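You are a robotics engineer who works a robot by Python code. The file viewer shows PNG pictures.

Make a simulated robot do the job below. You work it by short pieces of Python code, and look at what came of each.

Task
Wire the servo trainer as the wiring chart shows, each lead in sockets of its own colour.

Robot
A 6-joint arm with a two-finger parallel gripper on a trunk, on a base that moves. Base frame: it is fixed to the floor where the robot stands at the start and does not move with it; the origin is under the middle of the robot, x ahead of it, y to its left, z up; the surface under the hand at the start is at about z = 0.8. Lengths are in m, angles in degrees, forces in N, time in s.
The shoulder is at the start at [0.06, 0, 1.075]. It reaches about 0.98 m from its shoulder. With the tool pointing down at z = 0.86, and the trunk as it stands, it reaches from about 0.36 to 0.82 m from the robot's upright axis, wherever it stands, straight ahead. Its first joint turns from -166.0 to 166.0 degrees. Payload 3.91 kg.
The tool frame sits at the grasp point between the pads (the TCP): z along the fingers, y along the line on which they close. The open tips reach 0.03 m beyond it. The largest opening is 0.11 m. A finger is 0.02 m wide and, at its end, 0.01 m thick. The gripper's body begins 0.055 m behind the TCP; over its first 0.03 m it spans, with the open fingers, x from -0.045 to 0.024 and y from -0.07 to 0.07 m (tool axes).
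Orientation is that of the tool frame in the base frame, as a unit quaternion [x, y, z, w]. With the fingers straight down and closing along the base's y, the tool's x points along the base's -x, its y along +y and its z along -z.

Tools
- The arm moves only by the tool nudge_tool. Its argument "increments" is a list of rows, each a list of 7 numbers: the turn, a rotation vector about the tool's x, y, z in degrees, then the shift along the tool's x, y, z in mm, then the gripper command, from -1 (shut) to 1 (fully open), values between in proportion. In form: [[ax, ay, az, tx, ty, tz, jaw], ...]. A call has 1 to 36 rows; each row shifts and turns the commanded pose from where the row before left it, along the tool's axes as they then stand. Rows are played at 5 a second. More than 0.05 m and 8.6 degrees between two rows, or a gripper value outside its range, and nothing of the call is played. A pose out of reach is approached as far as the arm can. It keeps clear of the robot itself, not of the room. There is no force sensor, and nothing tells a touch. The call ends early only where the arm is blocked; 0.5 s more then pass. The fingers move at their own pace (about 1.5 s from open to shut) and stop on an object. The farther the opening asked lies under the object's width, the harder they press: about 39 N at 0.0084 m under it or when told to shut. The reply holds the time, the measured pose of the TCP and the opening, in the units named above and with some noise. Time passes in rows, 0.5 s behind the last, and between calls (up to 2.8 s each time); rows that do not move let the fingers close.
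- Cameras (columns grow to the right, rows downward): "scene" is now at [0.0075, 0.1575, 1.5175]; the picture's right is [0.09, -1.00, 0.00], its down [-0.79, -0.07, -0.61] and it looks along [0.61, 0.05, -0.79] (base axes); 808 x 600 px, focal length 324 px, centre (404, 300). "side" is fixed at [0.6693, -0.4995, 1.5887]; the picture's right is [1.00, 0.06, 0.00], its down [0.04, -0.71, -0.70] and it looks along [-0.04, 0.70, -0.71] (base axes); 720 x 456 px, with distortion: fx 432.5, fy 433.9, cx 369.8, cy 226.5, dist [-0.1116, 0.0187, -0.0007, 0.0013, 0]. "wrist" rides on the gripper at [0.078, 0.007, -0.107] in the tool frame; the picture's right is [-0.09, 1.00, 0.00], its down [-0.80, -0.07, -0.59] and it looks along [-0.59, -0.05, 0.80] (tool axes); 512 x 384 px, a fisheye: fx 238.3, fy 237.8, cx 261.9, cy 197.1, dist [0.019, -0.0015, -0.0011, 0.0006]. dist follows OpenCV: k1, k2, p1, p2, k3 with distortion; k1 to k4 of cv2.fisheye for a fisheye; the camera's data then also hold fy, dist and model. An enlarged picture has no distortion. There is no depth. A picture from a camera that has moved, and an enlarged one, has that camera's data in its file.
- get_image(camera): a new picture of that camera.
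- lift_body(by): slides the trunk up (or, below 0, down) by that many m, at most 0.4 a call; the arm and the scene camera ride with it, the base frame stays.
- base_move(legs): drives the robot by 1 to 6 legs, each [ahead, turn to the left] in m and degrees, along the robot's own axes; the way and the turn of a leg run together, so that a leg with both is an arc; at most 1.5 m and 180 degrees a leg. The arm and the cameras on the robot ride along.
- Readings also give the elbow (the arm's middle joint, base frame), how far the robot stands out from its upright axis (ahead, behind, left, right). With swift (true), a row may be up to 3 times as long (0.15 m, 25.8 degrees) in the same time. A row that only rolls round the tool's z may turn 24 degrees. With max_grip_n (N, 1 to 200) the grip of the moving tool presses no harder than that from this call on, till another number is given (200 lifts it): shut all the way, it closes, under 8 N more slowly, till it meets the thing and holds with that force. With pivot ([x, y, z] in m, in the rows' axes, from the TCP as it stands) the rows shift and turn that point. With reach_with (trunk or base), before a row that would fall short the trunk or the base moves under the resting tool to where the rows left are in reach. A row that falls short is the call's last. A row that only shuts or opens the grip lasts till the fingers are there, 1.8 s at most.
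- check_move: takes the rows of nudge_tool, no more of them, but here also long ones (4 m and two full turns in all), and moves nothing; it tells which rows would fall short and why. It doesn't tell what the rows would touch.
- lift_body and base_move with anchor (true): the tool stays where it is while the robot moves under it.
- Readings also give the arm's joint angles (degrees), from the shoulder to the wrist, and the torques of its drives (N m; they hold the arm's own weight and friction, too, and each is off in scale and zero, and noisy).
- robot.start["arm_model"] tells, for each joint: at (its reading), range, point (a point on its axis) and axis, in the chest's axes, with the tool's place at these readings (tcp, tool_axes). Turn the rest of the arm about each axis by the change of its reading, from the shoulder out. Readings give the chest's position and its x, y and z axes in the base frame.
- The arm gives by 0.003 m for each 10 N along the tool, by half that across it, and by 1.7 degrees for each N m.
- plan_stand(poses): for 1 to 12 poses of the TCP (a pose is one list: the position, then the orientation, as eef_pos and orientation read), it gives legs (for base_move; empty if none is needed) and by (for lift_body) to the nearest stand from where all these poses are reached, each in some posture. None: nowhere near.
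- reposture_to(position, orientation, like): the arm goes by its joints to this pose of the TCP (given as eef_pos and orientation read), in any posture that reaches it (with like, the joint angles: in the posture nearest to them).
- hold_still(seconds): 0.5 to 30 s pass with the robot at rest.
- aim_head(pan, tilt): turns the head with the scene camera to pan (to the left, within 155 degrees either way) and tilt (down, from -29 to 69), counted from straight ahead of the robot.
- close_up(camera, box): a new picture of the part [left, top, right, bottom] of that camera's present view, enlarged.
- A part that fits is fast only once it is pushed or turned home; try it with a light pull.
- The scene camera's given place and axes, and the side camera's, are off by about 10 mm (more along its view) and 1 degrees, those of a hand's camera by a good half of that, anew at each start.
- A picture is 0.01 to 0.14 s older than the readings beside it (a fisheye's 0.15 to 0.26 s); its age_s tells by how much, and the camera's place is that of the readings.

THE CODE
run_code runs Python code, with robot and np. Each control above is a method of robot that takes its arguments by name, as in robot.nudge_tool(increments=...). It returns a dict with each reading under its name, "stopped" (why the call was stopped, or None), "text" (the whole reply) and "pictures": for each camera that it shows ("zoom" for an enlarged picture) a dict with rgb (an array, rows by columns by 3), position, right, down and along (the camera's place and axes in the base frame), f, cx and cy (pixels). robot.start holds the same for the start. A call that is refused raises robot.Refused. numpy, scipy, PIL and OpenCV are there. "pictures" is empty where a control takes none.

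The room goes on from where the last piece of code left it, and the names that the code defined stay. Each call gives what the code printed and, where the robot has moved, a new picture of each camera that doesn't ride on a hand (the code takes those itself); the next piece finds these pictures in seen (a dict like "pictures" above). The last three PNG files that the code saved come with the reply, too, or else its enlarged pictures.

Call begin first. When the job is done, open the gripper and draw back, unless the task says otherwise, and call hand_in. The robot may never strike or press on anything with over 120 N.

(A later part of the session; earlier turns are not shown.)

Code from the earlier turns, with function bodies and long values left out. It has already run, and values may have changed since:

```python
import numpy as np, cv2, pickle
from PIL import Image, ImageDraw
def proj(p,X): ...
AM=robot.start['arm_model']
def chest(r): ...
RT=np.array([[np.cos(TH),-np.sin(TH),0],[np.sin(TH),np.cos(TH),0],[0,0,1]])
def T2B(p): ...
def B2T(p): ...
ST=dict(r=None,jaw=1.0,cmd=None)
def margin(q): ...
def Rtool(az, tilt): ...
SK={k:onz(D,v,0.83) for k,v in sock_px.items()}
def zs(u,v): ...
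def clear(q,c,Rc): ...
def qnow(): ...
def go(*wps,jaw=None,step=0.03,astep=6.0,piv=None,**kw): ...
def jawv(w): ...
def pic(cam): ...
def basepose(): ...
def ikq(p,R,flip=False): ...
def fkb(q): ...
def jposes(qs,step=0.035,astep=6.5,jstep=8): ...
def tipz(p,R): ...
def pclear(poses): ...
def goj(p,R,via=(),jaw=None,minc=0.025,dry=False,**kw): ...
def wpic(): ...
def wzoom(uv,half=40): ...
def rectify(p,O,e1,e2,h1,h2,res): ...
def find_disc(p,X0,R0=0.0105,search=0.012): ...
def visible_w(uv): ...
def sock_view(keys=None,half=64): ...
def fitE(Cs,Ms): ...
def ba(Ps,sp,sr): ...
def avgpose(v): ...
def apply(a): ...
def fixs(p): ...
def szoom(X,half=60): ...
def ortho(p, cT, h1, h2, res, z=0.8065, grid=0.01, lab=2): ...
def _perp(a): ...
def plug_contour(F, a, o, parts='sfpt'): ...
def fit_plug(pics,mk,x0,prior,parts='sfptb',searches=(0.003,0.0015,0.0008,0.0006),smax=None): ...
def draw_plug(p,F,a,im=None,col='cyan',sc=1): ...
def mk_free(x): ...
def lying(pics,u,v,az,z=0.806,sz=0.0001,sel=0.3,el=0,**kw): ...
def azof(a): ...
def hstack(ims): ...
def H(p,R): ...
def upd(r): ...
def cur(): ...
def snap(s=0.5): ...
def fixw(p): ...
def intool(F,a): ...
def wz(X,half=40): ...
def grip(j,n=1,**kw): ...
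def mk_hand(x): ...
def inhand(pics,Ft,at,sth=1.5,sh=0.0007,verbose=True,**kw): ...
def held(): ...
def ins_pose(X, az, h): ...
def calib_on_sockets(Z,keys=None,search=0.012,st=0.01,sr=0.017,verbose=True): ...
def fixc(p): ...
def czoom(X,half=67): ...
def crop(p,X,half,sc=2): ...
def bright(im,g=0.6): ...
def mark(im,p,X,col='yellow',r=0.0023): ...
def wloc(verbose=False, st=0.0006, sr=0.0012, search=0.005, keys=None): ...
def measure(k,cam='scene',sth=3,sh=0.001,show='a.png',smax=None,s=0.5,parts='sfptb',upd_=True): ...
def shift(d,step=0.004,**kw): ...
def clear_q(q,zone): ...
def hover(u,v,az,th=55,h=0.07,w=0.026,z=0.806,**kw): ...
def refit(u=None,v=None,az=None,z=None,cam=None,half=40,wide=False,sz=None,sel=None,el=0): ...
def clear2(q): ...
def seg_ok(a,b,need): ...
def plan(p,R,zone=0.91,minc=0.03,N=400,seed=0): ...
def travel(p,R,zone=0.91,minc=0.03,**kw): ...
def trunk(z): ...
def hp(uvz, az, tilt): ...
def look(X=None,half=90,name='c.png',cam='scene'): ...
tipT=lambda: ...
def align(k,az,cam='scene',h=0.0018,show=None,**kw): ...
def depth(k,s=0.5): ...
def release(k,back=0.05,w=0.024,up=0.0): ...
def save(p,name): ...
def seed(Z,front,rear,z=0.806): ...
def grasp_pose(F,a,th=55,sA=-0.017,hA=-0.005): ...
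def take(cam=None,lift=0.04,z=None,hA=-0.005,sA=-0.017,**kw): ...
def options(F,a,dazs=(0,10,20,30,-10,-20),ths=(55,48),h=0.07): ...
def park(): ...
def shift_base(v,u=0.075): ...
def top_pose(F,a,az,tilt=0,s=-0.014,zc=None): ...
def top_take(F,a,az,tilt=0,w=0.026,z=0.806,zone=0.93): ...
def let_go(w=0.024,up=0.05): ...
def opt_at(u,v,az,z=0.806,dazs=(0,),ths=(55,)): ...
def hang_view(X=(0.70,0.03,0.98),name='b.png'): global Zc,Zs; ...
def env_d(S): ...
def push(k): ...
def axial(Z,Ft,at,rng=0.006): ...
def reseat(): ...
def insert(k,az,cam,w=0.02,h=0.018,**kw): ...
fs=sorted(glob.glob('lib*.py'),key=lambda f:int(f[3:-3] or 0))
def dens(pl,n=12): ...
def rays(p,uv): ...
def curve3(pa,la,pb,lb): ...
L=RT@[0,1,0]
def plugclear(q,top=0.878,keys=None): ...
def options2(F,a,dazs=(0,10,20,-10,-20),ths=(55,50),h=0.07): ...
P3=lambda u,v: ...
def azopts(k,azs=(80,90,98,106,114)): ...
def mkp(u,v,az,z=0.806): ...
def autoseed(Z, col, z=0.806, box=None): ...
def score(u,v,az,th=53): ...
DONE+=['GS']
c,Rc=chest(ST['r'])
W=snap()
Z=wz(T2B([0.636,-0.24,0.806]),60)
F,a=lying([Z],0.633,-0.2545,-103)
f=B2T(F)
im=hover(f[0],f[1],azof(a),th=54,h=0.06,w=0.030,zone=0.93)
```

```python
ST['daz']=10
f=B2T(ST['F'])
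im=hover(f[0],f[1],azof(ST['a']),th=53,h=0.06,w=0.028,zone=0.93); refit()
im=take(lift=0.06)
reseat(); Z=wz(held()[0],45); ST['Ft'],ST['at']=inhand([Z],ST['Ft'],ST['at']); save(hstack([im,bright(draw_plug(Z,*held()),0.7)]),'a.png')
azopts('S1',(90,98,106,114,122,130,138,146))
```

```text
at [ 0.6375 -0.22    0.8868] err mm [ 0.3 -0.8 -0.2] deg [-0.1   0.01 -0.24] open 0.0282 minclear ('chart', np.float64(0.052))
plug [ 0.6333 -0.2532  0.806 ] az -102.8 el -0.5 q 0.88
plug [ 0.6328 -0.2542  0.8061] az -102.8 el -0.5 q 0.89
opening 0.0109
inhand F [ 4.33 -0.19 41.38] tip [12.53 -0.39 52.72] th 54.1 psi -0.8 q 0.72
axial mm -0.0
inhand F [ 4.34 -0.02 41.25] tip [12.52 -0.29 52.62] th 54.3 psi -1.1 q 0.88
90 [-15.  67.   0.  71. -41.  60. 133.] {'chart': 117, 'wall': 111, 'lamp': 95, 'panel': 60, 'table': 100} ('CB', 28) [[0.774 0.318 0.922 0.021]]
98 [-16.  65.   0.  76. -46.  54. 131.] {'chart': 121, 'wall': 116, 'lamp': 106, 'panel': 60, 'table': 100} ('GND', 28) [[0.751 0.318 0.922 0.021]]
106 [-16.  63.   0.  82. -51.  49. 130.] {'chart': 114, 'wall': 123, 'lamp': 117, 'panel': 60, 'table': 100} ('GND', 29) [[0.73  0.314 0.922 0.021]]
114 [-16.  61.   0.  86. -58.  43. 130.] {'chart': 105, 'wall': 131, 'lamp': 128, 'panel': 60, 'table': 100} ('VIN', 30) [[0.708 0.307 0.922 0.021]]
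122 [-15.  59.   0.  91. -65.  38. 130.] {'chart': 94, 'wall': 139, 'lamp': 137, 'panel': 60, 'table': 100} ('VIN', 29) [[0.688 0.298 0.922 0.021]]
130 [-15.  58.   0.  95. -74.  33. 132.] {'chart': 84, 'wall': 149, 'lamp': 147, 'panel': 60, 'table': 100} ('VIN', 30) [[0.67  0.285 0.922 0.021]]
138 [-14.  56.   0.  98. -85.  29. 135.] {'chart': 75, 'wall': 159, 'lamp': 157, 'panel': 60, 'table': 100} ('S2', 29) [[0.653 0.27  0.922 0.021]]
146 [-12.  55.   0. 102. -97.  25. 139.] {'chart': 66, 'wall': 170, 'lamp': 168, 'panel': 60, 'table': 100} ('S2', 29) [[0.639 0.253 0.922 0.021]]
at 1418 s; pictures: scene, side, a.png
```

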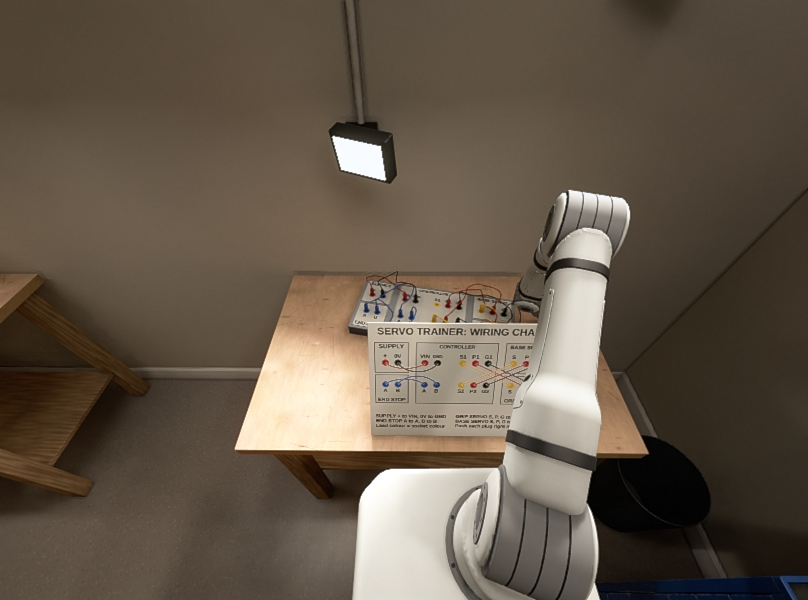

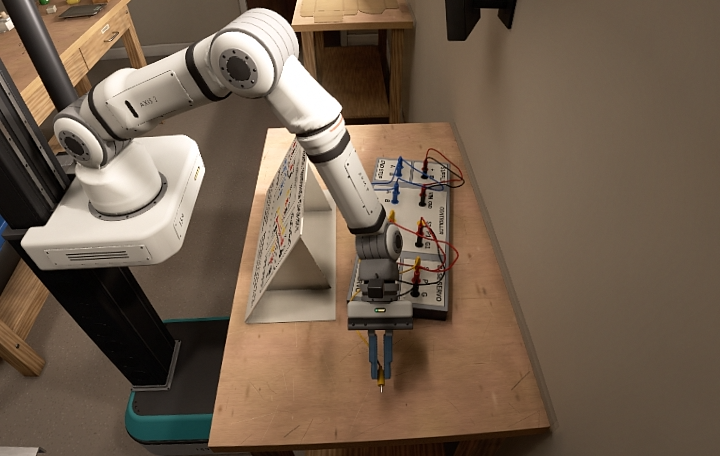

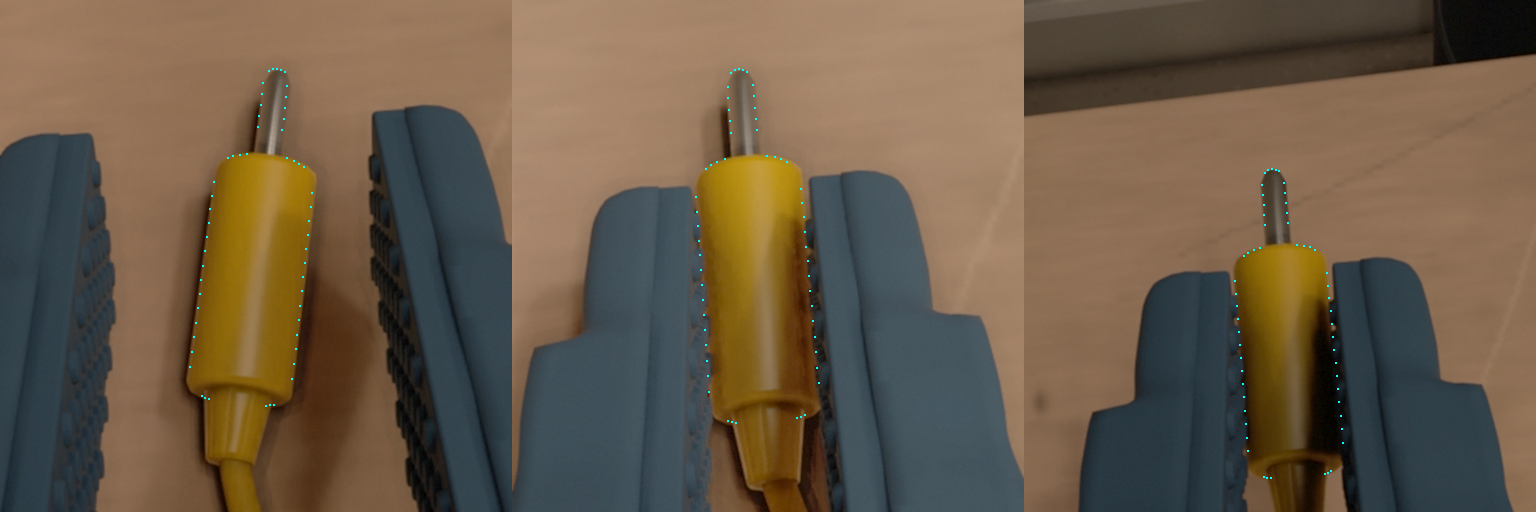

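```python
vs=[hp([.65,-.21,.94],-110,40),hp([.68,-.17,1.0],-130,22),hp([.69,-.13,1.03],180,0),hp([.70,-.08,1.04],125,-15)]
via=[ikq(*w) for w in vs]; c,Rc=chest(ST['r'])
ws=[ins_pose(P3(.715,0.02),112,.165),ins_pose(P3(.75,.12),114,.115),ins_pose(SK['S1']+L*0.003,114,.08),ins_pose(SK['S1'],114,.04)]
for q in via+[ikq(*w) for w in ws]: print(q.round(),plugclear(q),{k:int(v*1000) for k,v in clear(q,c,Rc).items()})
goj(*ws[0],via=via,step=0.015,astep=6)
a=szoom(T2B([0.70,0.0,0.92]),110); save(bright(a,0.7),'a.png')
```

```text
[ 18.  52.   0.  90. -52.  55. -50.] ('GG', 124) {'chart': 93, 'wall': 191, 'lamp': 308, 'panel': 147, 'table': 184}
[ 20.  48.   0.  78. -23.  64. -58.] ('BG', 198) {'chart': 123, 'wall': 161, 'lamp': 319, 'panel': 233, 'table': 273}
[ 24.  40.   0.  84.   0.  56. -24.] ('BG', 248) {'chart': 140, 'wall': 202, 'lamp': 352, 'panel': 286, 'table': 326}
[ 16.  32.   0.  98. -15.  39.  50.] ('BP', 249) {'chart': 115, 'wall': 189, 'lamp': 281, 'panel': 287, 'table': 327}
[ -3.  35.   0. 105. -55.  42. 115.] ('S2', 203) {'chart': 101, 'wall': 181, 'lamp': 154, 'panel': 239, 'table': 279}
[-12.  44.   0.  96. -53.  46. 120.] ('CA', 153) {'chart': 121, 'wall': 148, 'lamp': 73, 'panel': 189, 'table': 229}
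[-16.  51.   0.  89. -52.  48. 121.] ('CA', 120) {'chart': 139, 'wall': 131, 'lamp': 60, 'panel': 154, 'table': 194}
[-16.  55.   0.  88. -54.  45. 125.] ('CA', 80) {'chart': 127, 'wall': 131, 'lamp': 85, 'panel': 114, 'table': 154}
at [0.7069 0.0383 1.0547] err mm [-0.3 -0.7 -0.2] deg [ 0.21  0.35 -0.2 ] open 0.0109 minclear ('chart', np.float64(0.065))
at 1428 s; pictures: scene, side, a.png
```

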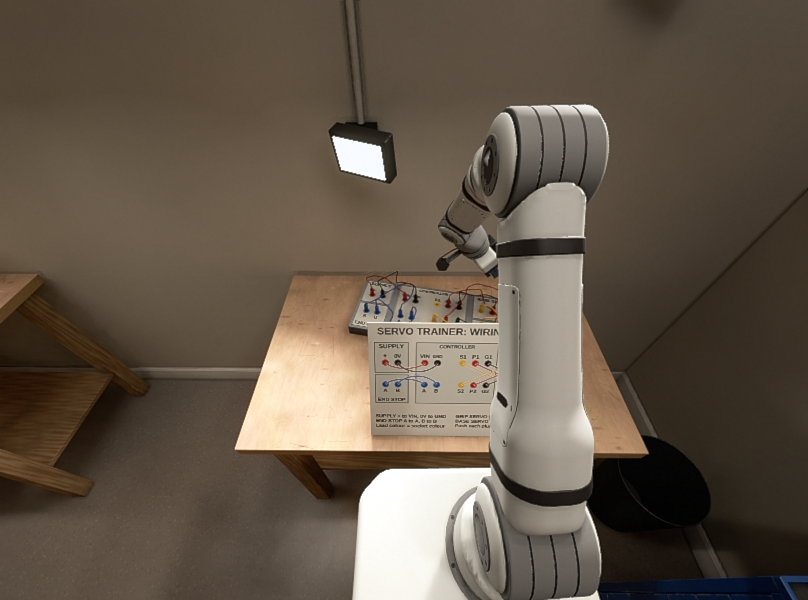

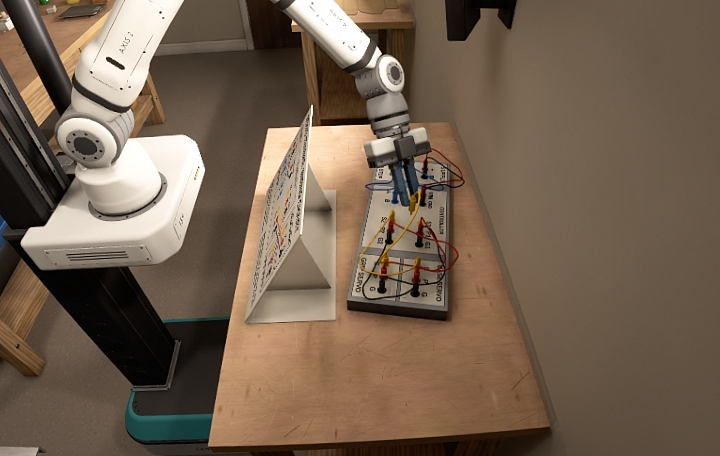

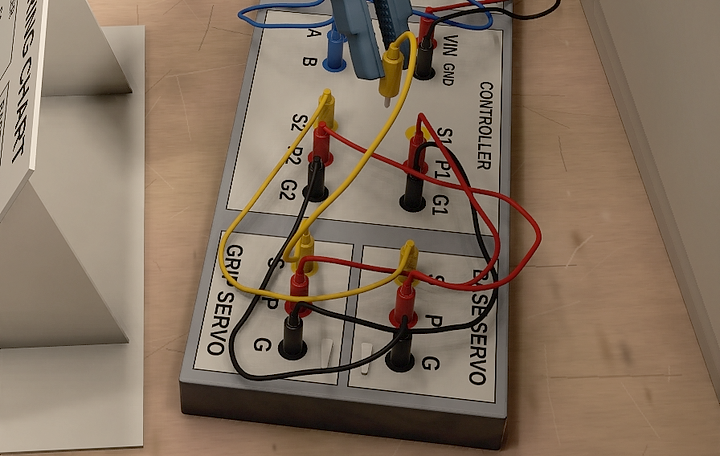

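```python
go(*ws[1:],step=0.01)
W=snap()
a=szoom(T2B([0.74,0.10,0.88]),100)
save(hstack([bright(a,0.7),bright(W,0.7)]),'a.png')
```

```text
at [0.7605 0.1791 0.93  ] err mm [1.6 1.3 0.1] deg [-0.04  0.09  0.1 ] open 0.0109 minclear ('lamp', np.float64(0.061))
at 1433 s; pictures: scene, side, a.png
```

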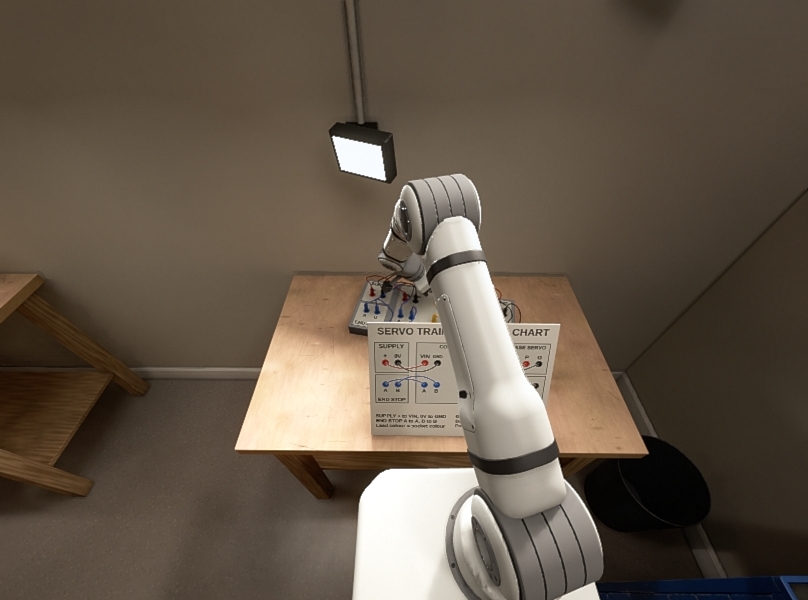

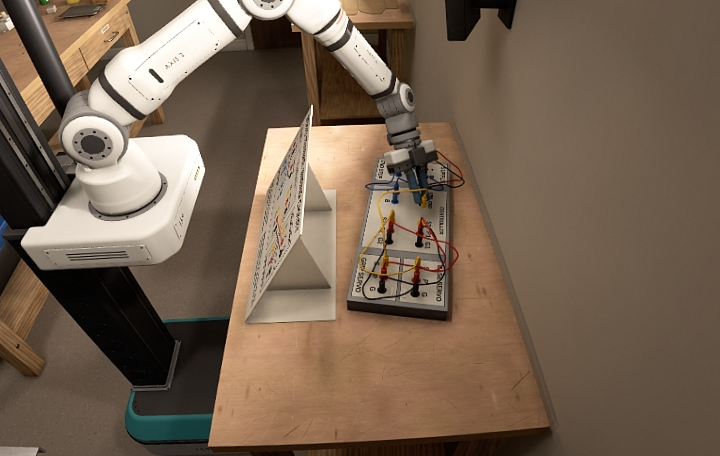

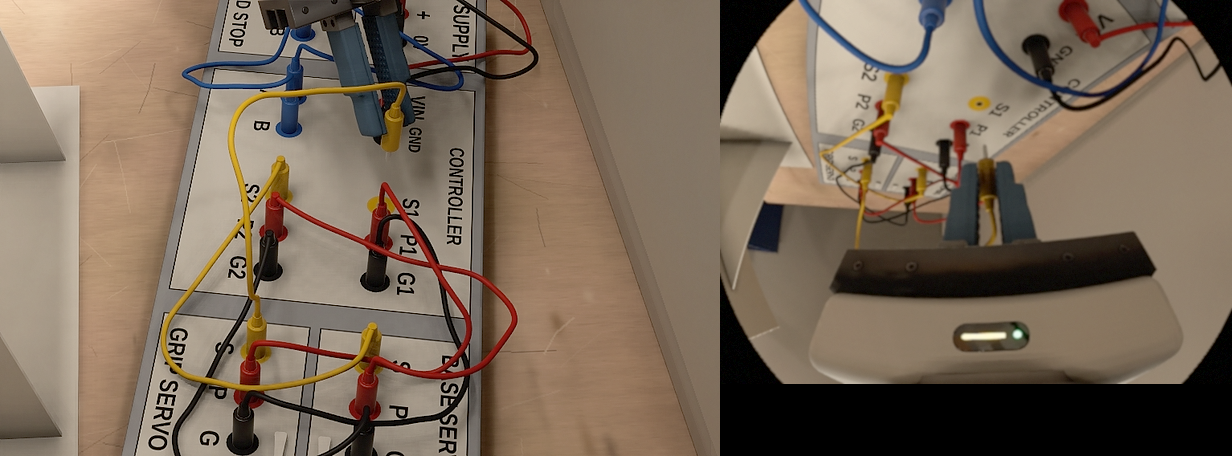

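```python
go(ins_pose(SK['S1'],120,0.03),ins_pose(SK['S1'],120,0.012),piv=tipT(),step=0.008,astep=3)
reseat(); measure('S1',cam='side',sth=2,show=None)
save(hstack([ST['im'],bright(wpic(),0.7)]),'a.png')
```

```text
at [0.7575 0.1756 0.9014] err mm [ 0.6 -1.2 -0.5] deg [-0.04 -0.01  0.12] open 0.0109 minclear ('panel', np.float64(0.087))
axial mm 0.2
inhand F [ 4.39 -0.2  41.45] tip [12.86 -0.35 52.6 ] th 52.8 psi -0.6 q 0.82
  tip-socket mm [ 0.34 -0.92 11.85] lean deg [-0.7  1.3] n 1 2
at 1436 s; pictures: scene, side, a.png
```

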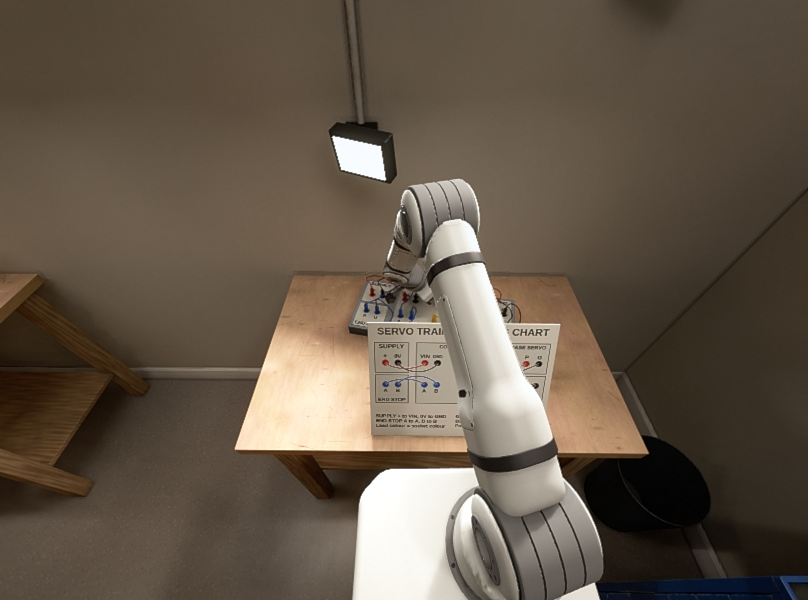

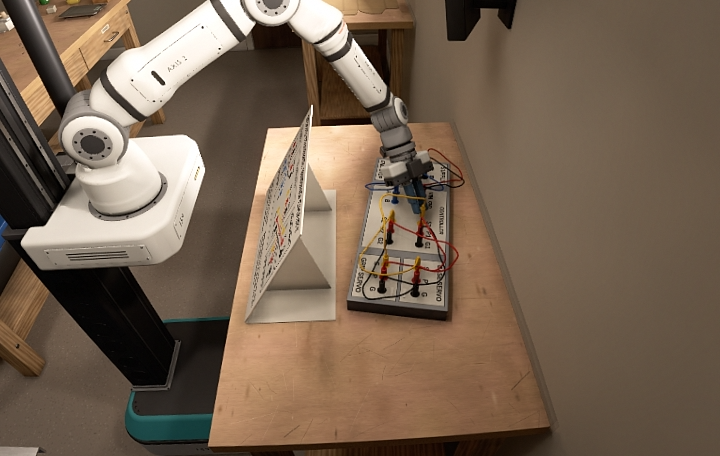

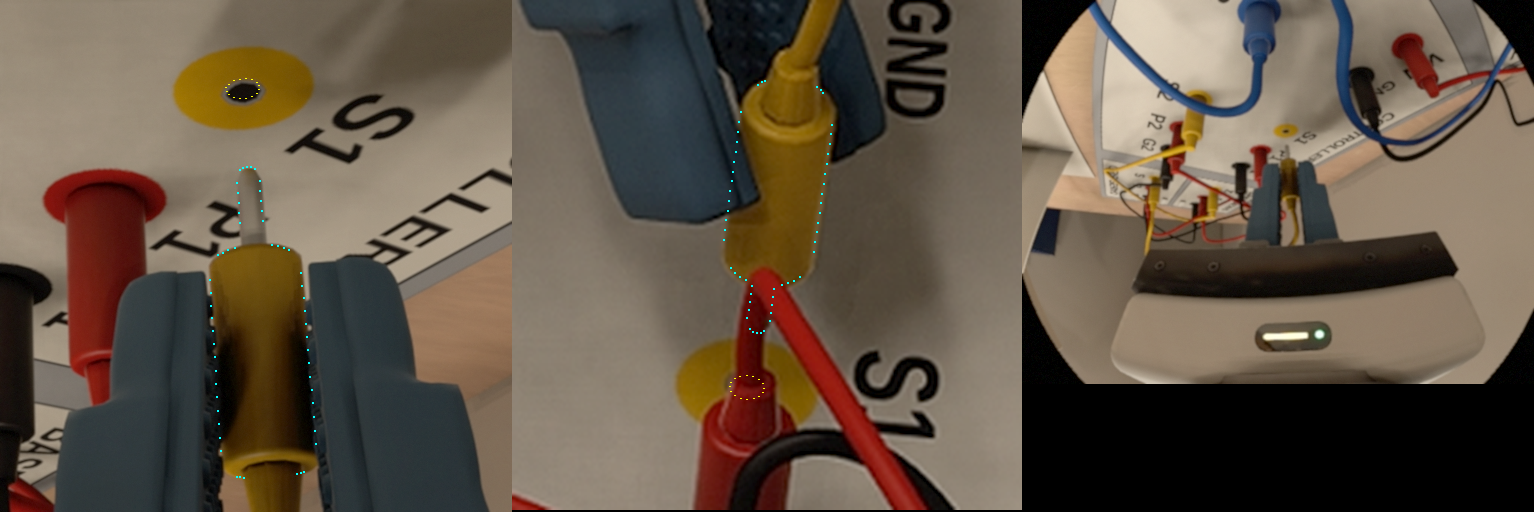

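```python
align('S1',120,cam=None,sth=0.4,sh=0.00015); save(ST['im0'],'a.png'); im=push('S1')
save(hstack([im,release('S1',w=0.02)]),'b.png'); print(ST['r']['opening'])
```

```text
inhand F [ 4.43 -0.12 41.49] tip [12.9  -0.15 52.64] th 52.8 psi -0.1 q 0.82
  tip-socket mm [0.7  0.67 3.62] lean deg [ 0.4 -0.1] n 3 0
inhand F [ 4.45 -0.12 41.47] tip [12.93 -0.17 52.6 ] th 52.7 psi -0.2 q 0.86
  tip-socket mm [-0.12 -0.65  1.93] lean deg [ 0.4 -0. ] n 2 0
  tip mm [ 0.27  0.46 -4.05] n 1 rear slip -0.0 tq -31.69 open 0.0109
  tip mm [  0.27  -0.07 -14.19] n 2 rear slip -0.0 tq -23.34 open 0.0109
  tip mm [  0.32  -0.03 -14.15] n 2 rear slip -0.0 tq -20.02 open 0.0109
  tip mm [  0.22  -0.04 -14.21] n 2 rear slip -0.1 tq -38.41 open 0.0109
depths mm [ 4.  14.1 14.1 14.2] rise under pull 0.4
0.0198
at 1448 s; pictures: scene, side, a.png, b.png
```

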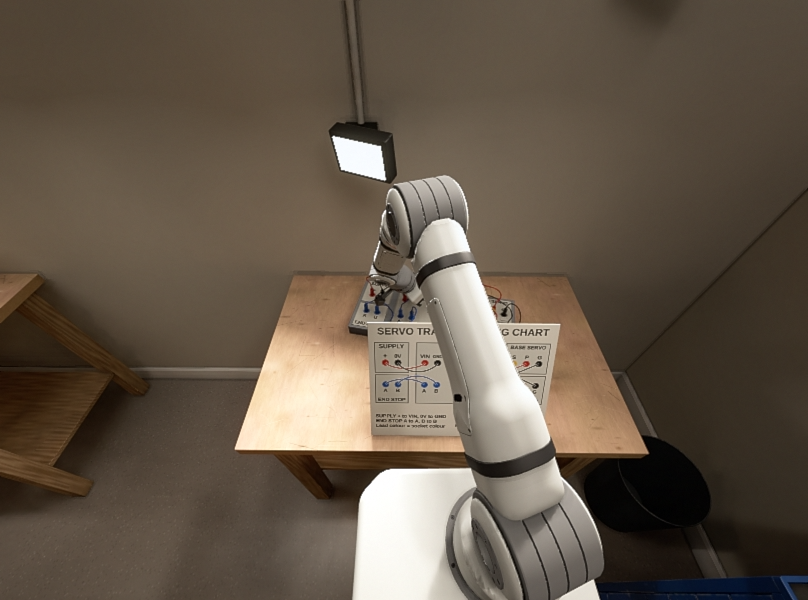

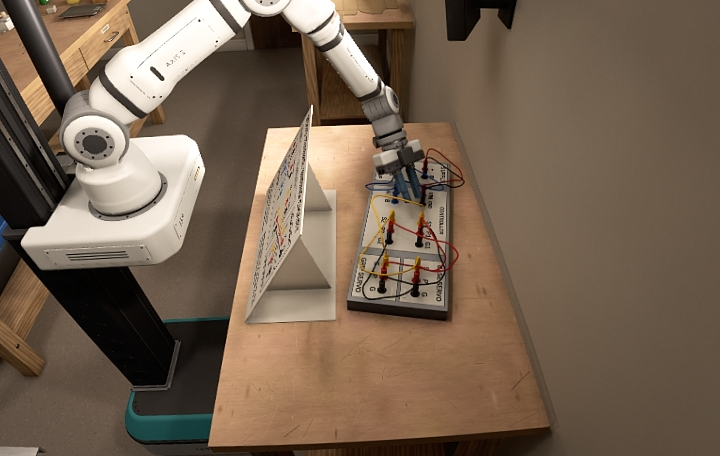

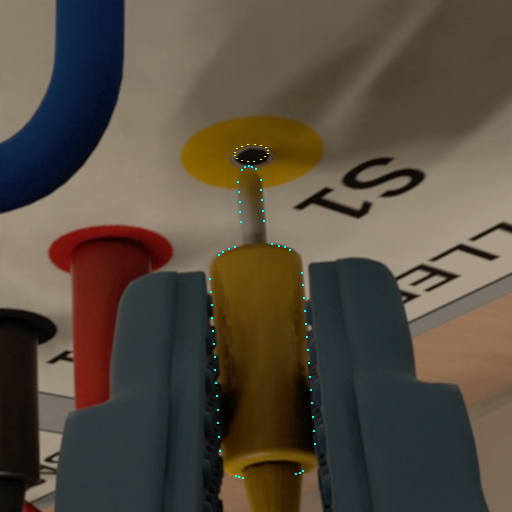

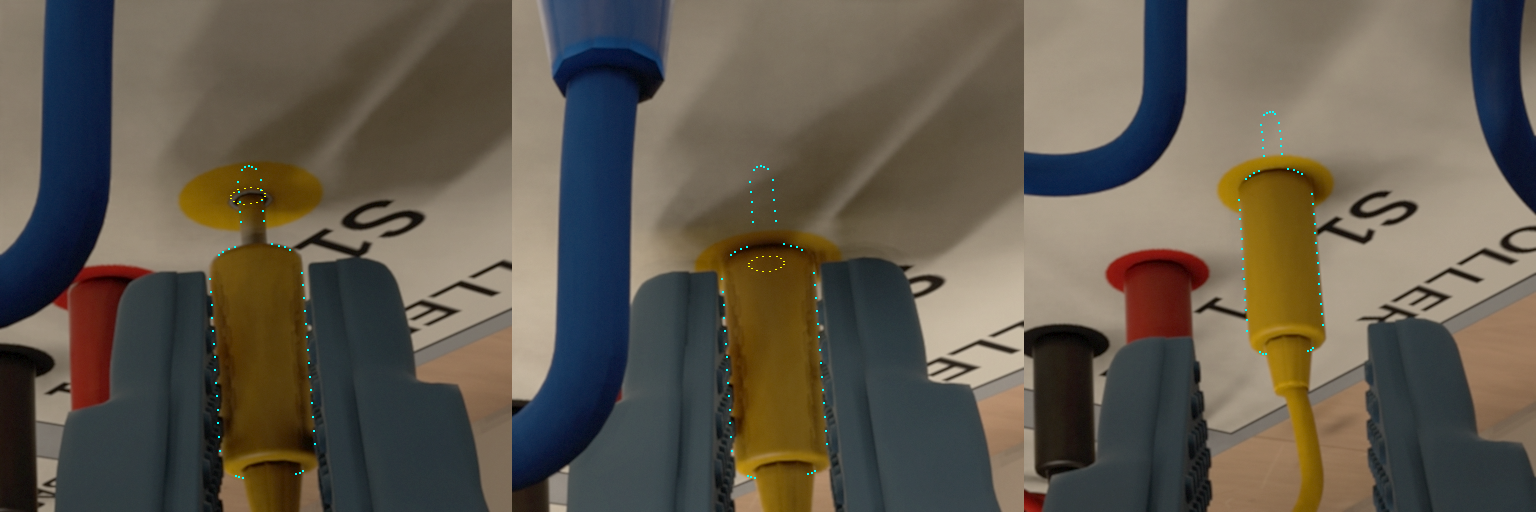

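```python
DONE+=['S1']
shift(RT@[-0.01,0,0.06],step=0.008)
W=snap()
a=szoom(T2B([0.73,0.2,0.90]),90)
save(hstack([bright(a,0.8),bright(W,0.7)]),'a.png')
```

```text
at 1451 s; pictures: scene, side, a.png
```

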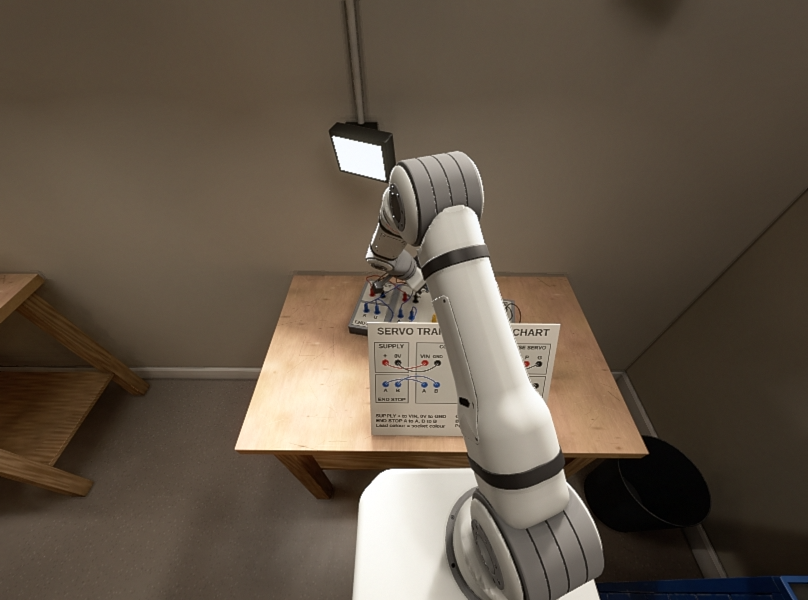

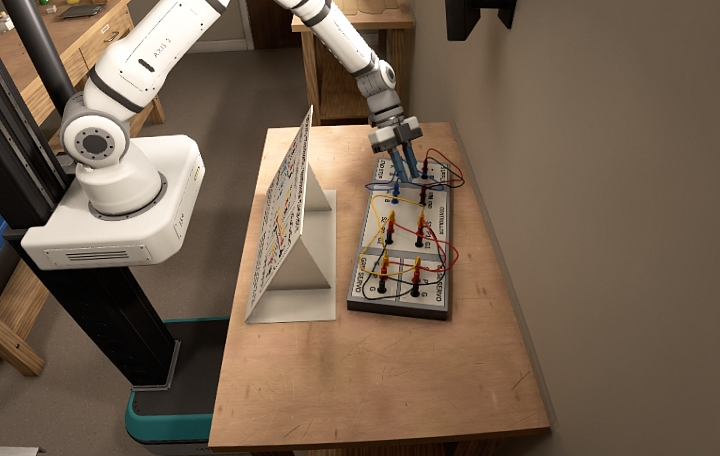

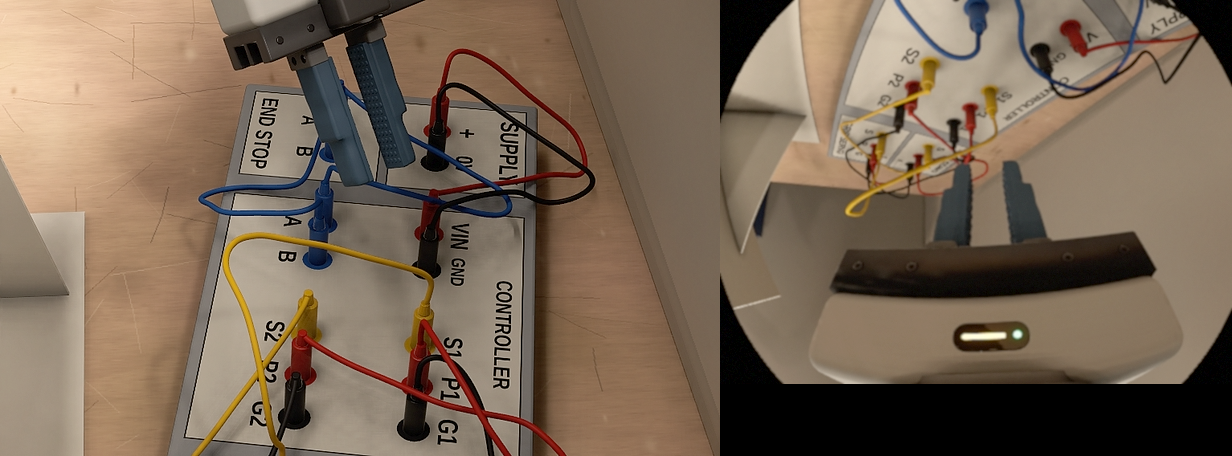

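```python
views=[]
def view(uvz,az,tilt,zone):
    travel(T2B(uvz),Rtool(az,tilt),zone=zone); W=snap(0.8); 
    vs={}
    for k in SK:
        uv=proj(W,SK[k]+[0,0,0.015])
        if 40<uv[0]<470 and 25<uv[1]<215: vs[k]=wzoom(uv,32)
    views.append((W,vs)); print(list(vs)); return W
W1=view([0.76,0.30,0.975],165,-20,0.93)
go((T2B([0.72,0.24,1.06]),Rtool(160,-15)),step=0.02)
W2=view([0.76,0.06,1.02],155,-22,0.98)
W3=view([0.76,-0.03,1.02],-140,-22,0.98)
save(hstack([bright(W1,0.7),bright(W2,0.7),bright(W3,0.7)]),'a.png')
```

```text
end clearances [ 0.102  0.164  0.095  0.083  0.123 -0.007] [ 0.102  0.158  0.069  0.079  0.119 -0.011]
at [0.7597 0.3001 0.9735] err mm [-0.3  0.1 -1.5] deg [ 0.26 -0.1  -0.5 ] open 0.0198 minclear ('lamp', np.float64(0.069))
['+', '0V', 'VIN', 'GND', 'S1', 'P1', 'G1', 'BS', 'BP', 'BG', 'EA', 'EB', 'CA', 'CB', 'S2', 'P2', 'G2']
at [0.7203 0.242  1.0603] err mm [0.3 2.  0.3] deg [-0.42  0.01  0.01] open 0.0198 minclear ('lamp', np.float64(0.07))
end clearances [0.11  0.189 0.073 0.163 0.203 0.023] [ 0.113  0.155  0.167  0.124  0.164 -0.016]
at [0.76   0.0563 1.0214] err mm [-0.  -3.7  1.4] deg [ 0.21 -0.2  -0.13] open 0.0198 minclear ('lamp', np.float64(0.077))
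['VIN', 'GND', 'S1', 'P1', 'G1', 'BS', 'BP', 'BG', 'GG']
end clearances [ 0.113  0.155  0.169  0.125  0.165 -0.015] [ 0.125  0.143  0.295  0.124  0.164 -0.016]
at [ 0.7576 -0.0292  1.0219] err mm [-2.4  0.8  1.9] deg [0.06 0.01 0.17] open 0.0198 minclear ('chart', np.float64(0.114))
['+', '0V', 'VIN', 'GND', 'S1', 'P1', 'G1', 'BS', 'BP', 'BG', 'EA', 'EB', 'CA', 'CB', 'S2', 'P2', 'G2', 'GS']
at 1463 s; pictures: scene, side, a.png
```

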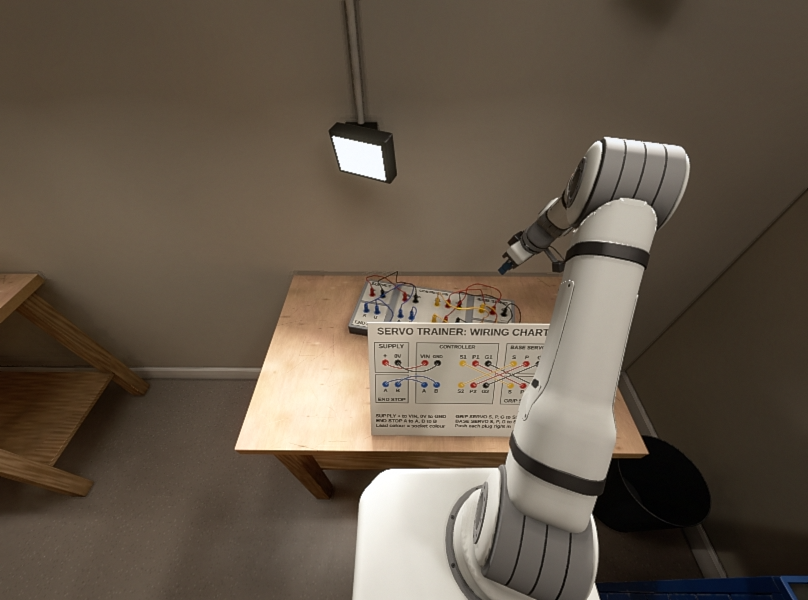

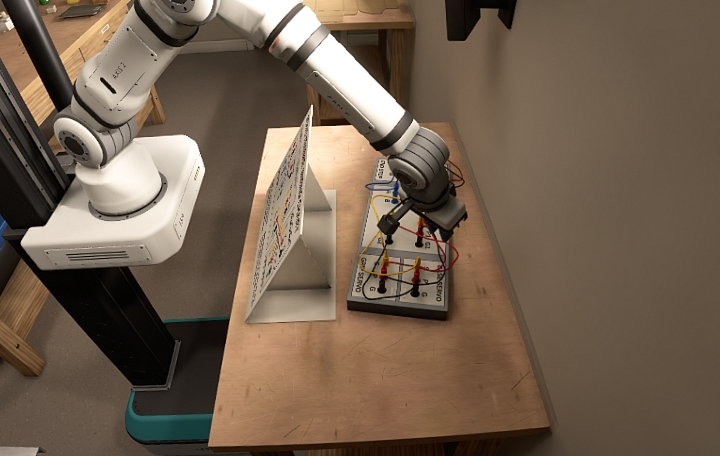

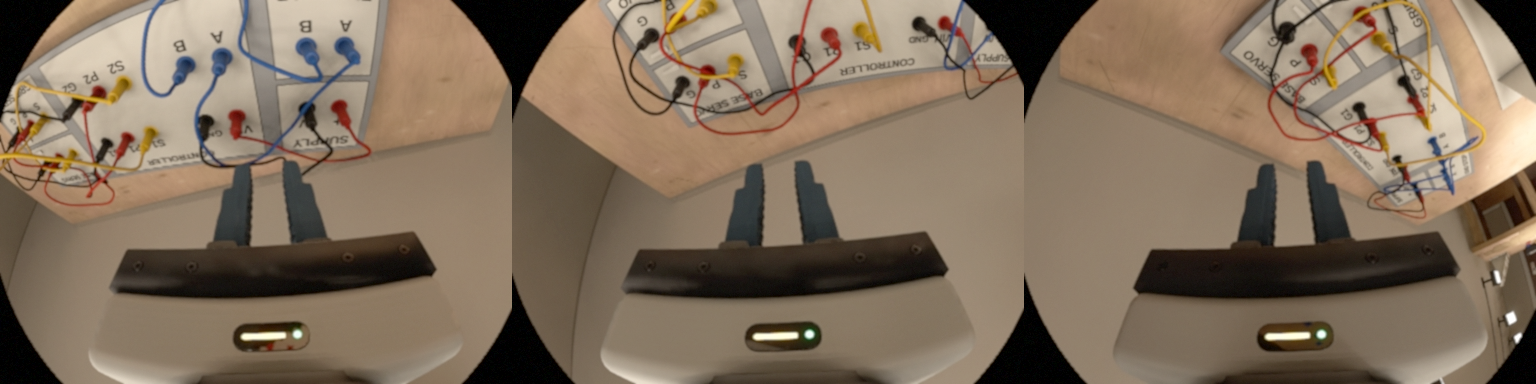

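```python
go((T2B([0.70,-0.16,1.02]),Rtool(-130,-25)),step=0.02)
W4=view([0.66,-0.15,0.91],-128,-35,0.93)
DOWN=np.array([0,0,-1.])
def tile(Z,k,S=250):
    # upright crop with the outline of a fully seated plug and of its socket ring
    im=draw_plug(Z,SK[k],DOWN); d=ImageDraw.Draw(im)
    for t in np.radians(np.arange(0,360,15)):
        u,v=proj(Z,SK[k]+0.01*np.array([np.cos(t),np.sin(t),0])); d.rectangle([u-1,v-1,u+1,v+1],fill='lime')
    p0=proj(Z,SK[k]); p1=proj(Z,SK[k]+[0,0,0.028]); m=proj(Z,SK[k]+[0,0,0.014]); dd=p1-p0
    ang=np.degrees(np.arctan2(dd[0],-dd[1])); kk=Z['f']/np.linalg.norm(SK[k]-Z['position'])
    M=cv2.getRotationMatrix2D((float(m[0]),float(m[1])),ang,S/(0.052*kk)); M[:,2]+=np.array([S/2,S/2])-m
    o=Image.fromarray(bright(cv2.warpAffine(np.array(im),M,(S,S),flags=cv2.INTER_AREA),0.6)); ImageDraw.Draw(o).text((4,4),k,fill='white'); return np.array(o)
def sheet(items,n=5,S=300):
    ts=[tile(Z,k,S) for k,Z in items]; ts+= [np.zeros_like(ts[0])]*(-len(ts)%n)
    return np.vstack([np.hstack(ts[i:i+n]) for i in range(0,len(ts),n)])
save(sheet([(k,views[0][1][k]) for k in ['+','0V','VIN','GND','EA','EB','CA','CB','S1','P1','G1','S2','P2','G2'] ]),'a.png')
save(sheet([(k,views[3][1][k]) for k in ['GG','GP','GS','BG','BP','BS','G2','G1','P2','P1'] if k in views[3][1]]),'b.png')
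save(bright(W4,0.7),'c.png')
```

```text
at [ 0.6992 -0.1605  1.0198] err mm [-0.8 -0.5 -0.2] deg [ 0.13 -0.17 -0.1 ] open 0.0198 minclear ('chart', np.float64(0.112))
at [ 0.6604 -0.1515  0.9121] err mm [ 0.4 -1.5  2.1] deg [-0.25  0.25 -0.07] open 0.0198 minclear ('chart', np.float64(0.095))
['G1', 'BS', 'BP', 'BG', 'S2', 'P2', 'G2', 'GS', 'GP', 'GG']
at 1467 s; pictures: scene, side, a.png, b.png, c.png
```

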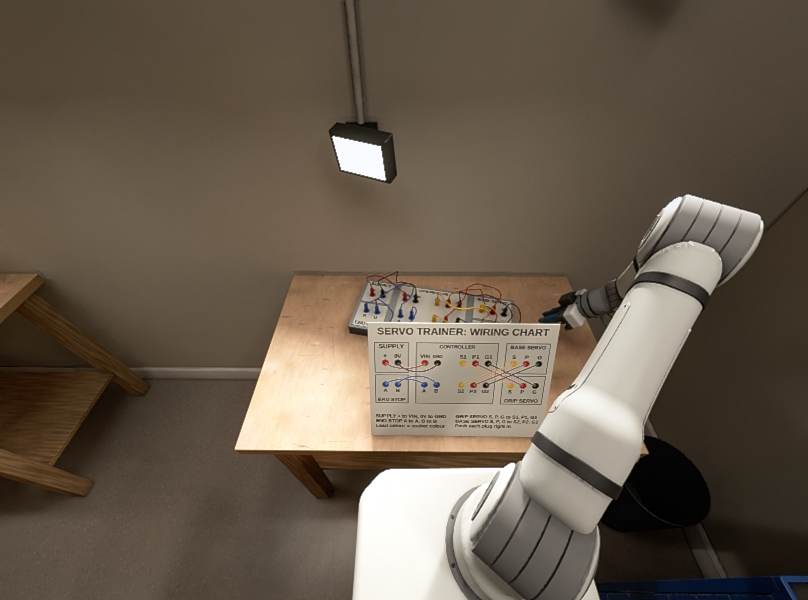

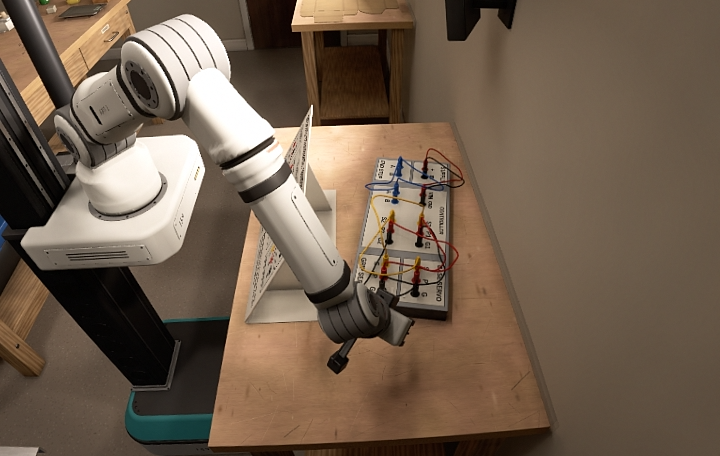

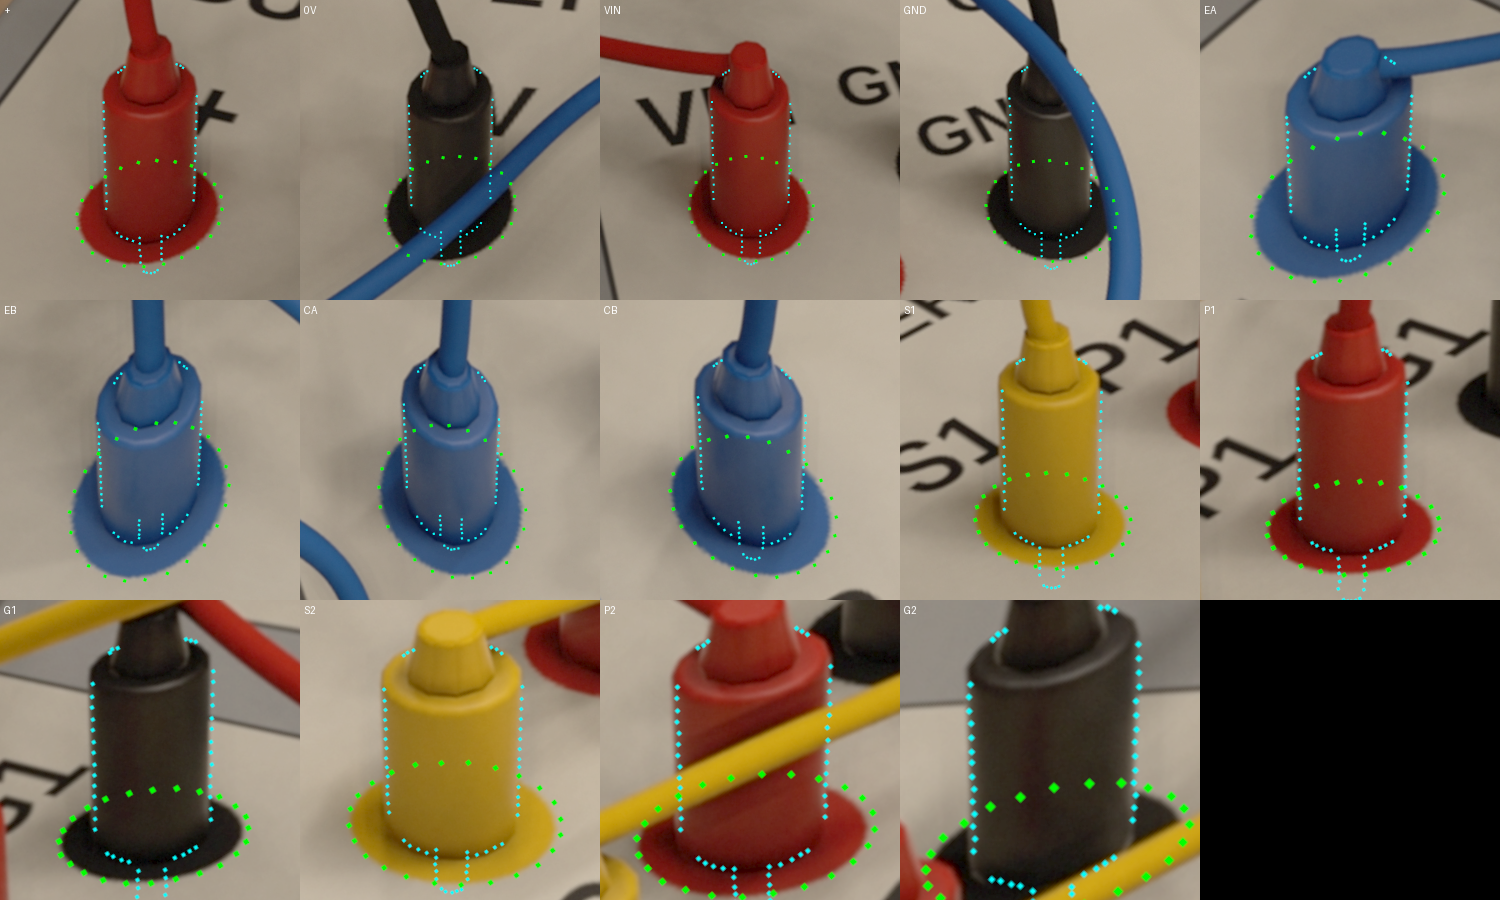

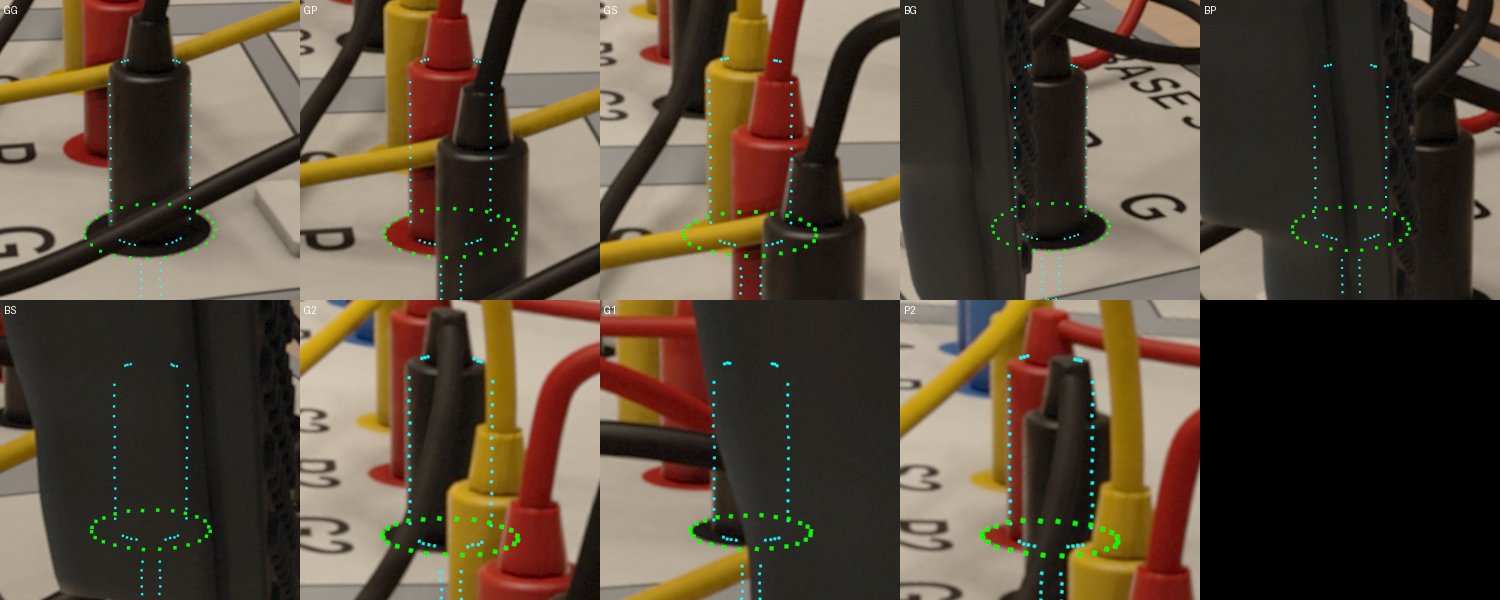

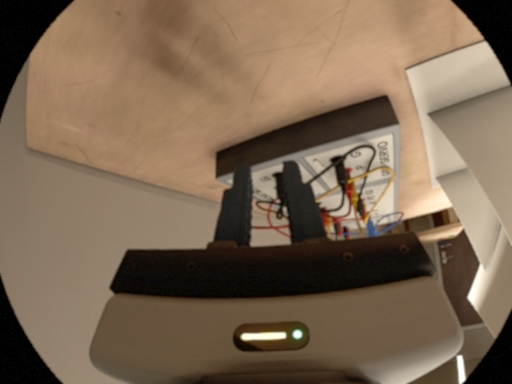

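```python
save(sheet([(k,views[1][1][k]) for k in ['BS','BP','BG','GG','G1']]),'b.png')
ST['Ft']=np.array([0.0040,0,0.0412]); ST['at']=np.array([np.cos(np.radians(55)),0,np.sin(np.radians(55))])
azopts('GG',(-95,-105,-115))
pG,RG=ins_pose(SK['GG'],-105,-0.014)
go((pG-RG[:,2]*0.10+[0,0,0.005],RG),jaw=jawv(0.024),step=0.015)
go((pG-RG[:,2]*0.045,RG),step=0.01)
W=snap(); Z=wz(SK['GG']+[0,0,0.015],45)
a=szoom(T2B([0.67,-0.05,0.87]),70)
save(hstack([bright(draw_plug(Z,SK['GG'],DOWN),0.6),bright(W,0.7),bright(a,0.7)]),'a.png')
```

```text
-95 [  30.   60.    0.   89.   40.   55. -145.] {'chart': 78, 'wall': 224, 'lamp': 408, 'panel': 71, 'table': 102} ('BG', 58) [[ 0.636 -0.19   0.923  0.021]]
-105 [  31.   58.    0.   94.   47.   49. -144.] {'chart': 65, 'wall': 232, 'lamp': 416, 'panel': 72, 'table': 102} ('GG', 62) [[ 0.609 -0.184  0.923  0.021]]
-115 [  31.   56.    0.  100.   55.   44. -143.] {'chart': 49, 'wall': 241, 'lamp': 421, 'panel': 69, 'table': 102} ('GG', 62) [[ 0.583 -0.173  0.923  0.021]]
Traceback (most recent call last):
  File "code178", line 5, in <module>
    go((pG-RG[:,2]*0.10+[0,0,0.005],RG),jaw=jawv(0.024),step=0.015)
    ~~^^^^^^^^^^^^^^^^^^^^^^^^^^^^^^^^^^^^^^^^^^^^^^^^^^^^^^^^^^^^^
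IndexError: index 3 is out of bounds for axis 0 with size 3
at 1467 s; pictures: b.png
```

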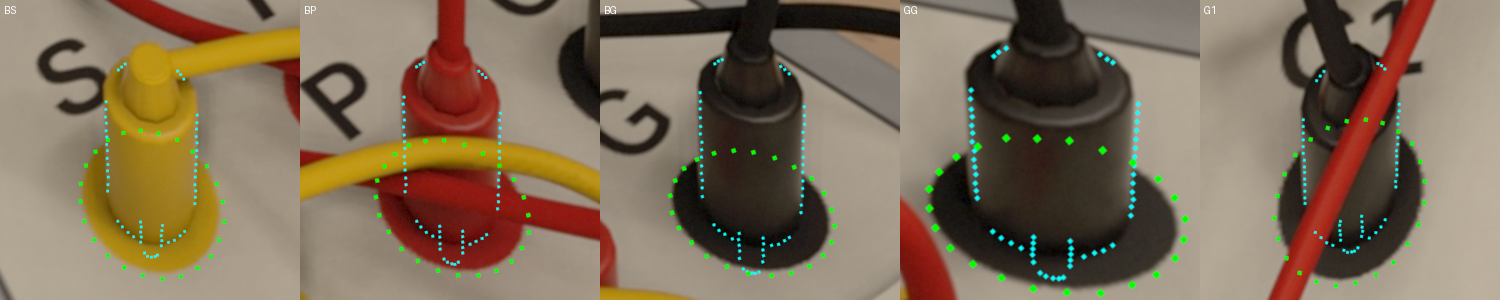

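```python
for fn in fs:
    for ln in open(fn).read().splitlines():
        if 'RG' in ln or 'pG' in ln: print(fn,ln[:300])
```

```text
lib2.py Q0=np.array(AM['at']); PT=np.array(AM['point']); AX=np.array(AM['axis']); RG=np.array(AM['range'])
lib3.py def margin(q): return min(min(q[i]-RG[i,0],RG[i,1]-q[i]) for i in JI)
at 1467 s; pictures: none, as the robot has not moved
```

```python
RG=np.array(AM['range']); print(RG, margin(qnow()))
p_gg,R_gg=ins_pose(SK['GG'],-103,-0.014)
go((p_gg-R_gg[:,2]*0.10+[0,0,0.005],R_gg),jaw=jawv(0.024),step=0.015)
go((p_gg-R_gg[:,2]*0.045,R_gg),step=0.01)
W=snap(); Z=wz(SK['GG']+[0,0,0.015],45)
a=szoom(T2B([0.67,-0.05,0.87]),70)
save(hstack([bright(draw_plug(Z,SK['GG'],DOWN),0.6),bright(W,0.7),bright(a,0.7)]),'a.png')
```

```text
[[-164.  164.]
 [ -84.  118.]
 [   0.    0.]
 [   2.  147.]
 [-164.  164.]
 [-115.  115.]
 [-172.  172.]] 40.400000000000006
at [ 0.6383 -0.1079  0.9611] err mm [-1.   0.4 -1.8] deg [0.41 0.04 0.18] open 0.0241 minclear ('chart', np.float64(0.059))
at [ 0.6464 -0.077   0.9123] err mm [ 0.1  0.6 -0.5] deg [ 0.11  0.04 -0.24] open 0.0241 minclear ('chart', np.float64(0.059))
at 1471 s; pictures: scene, side, a.png
```

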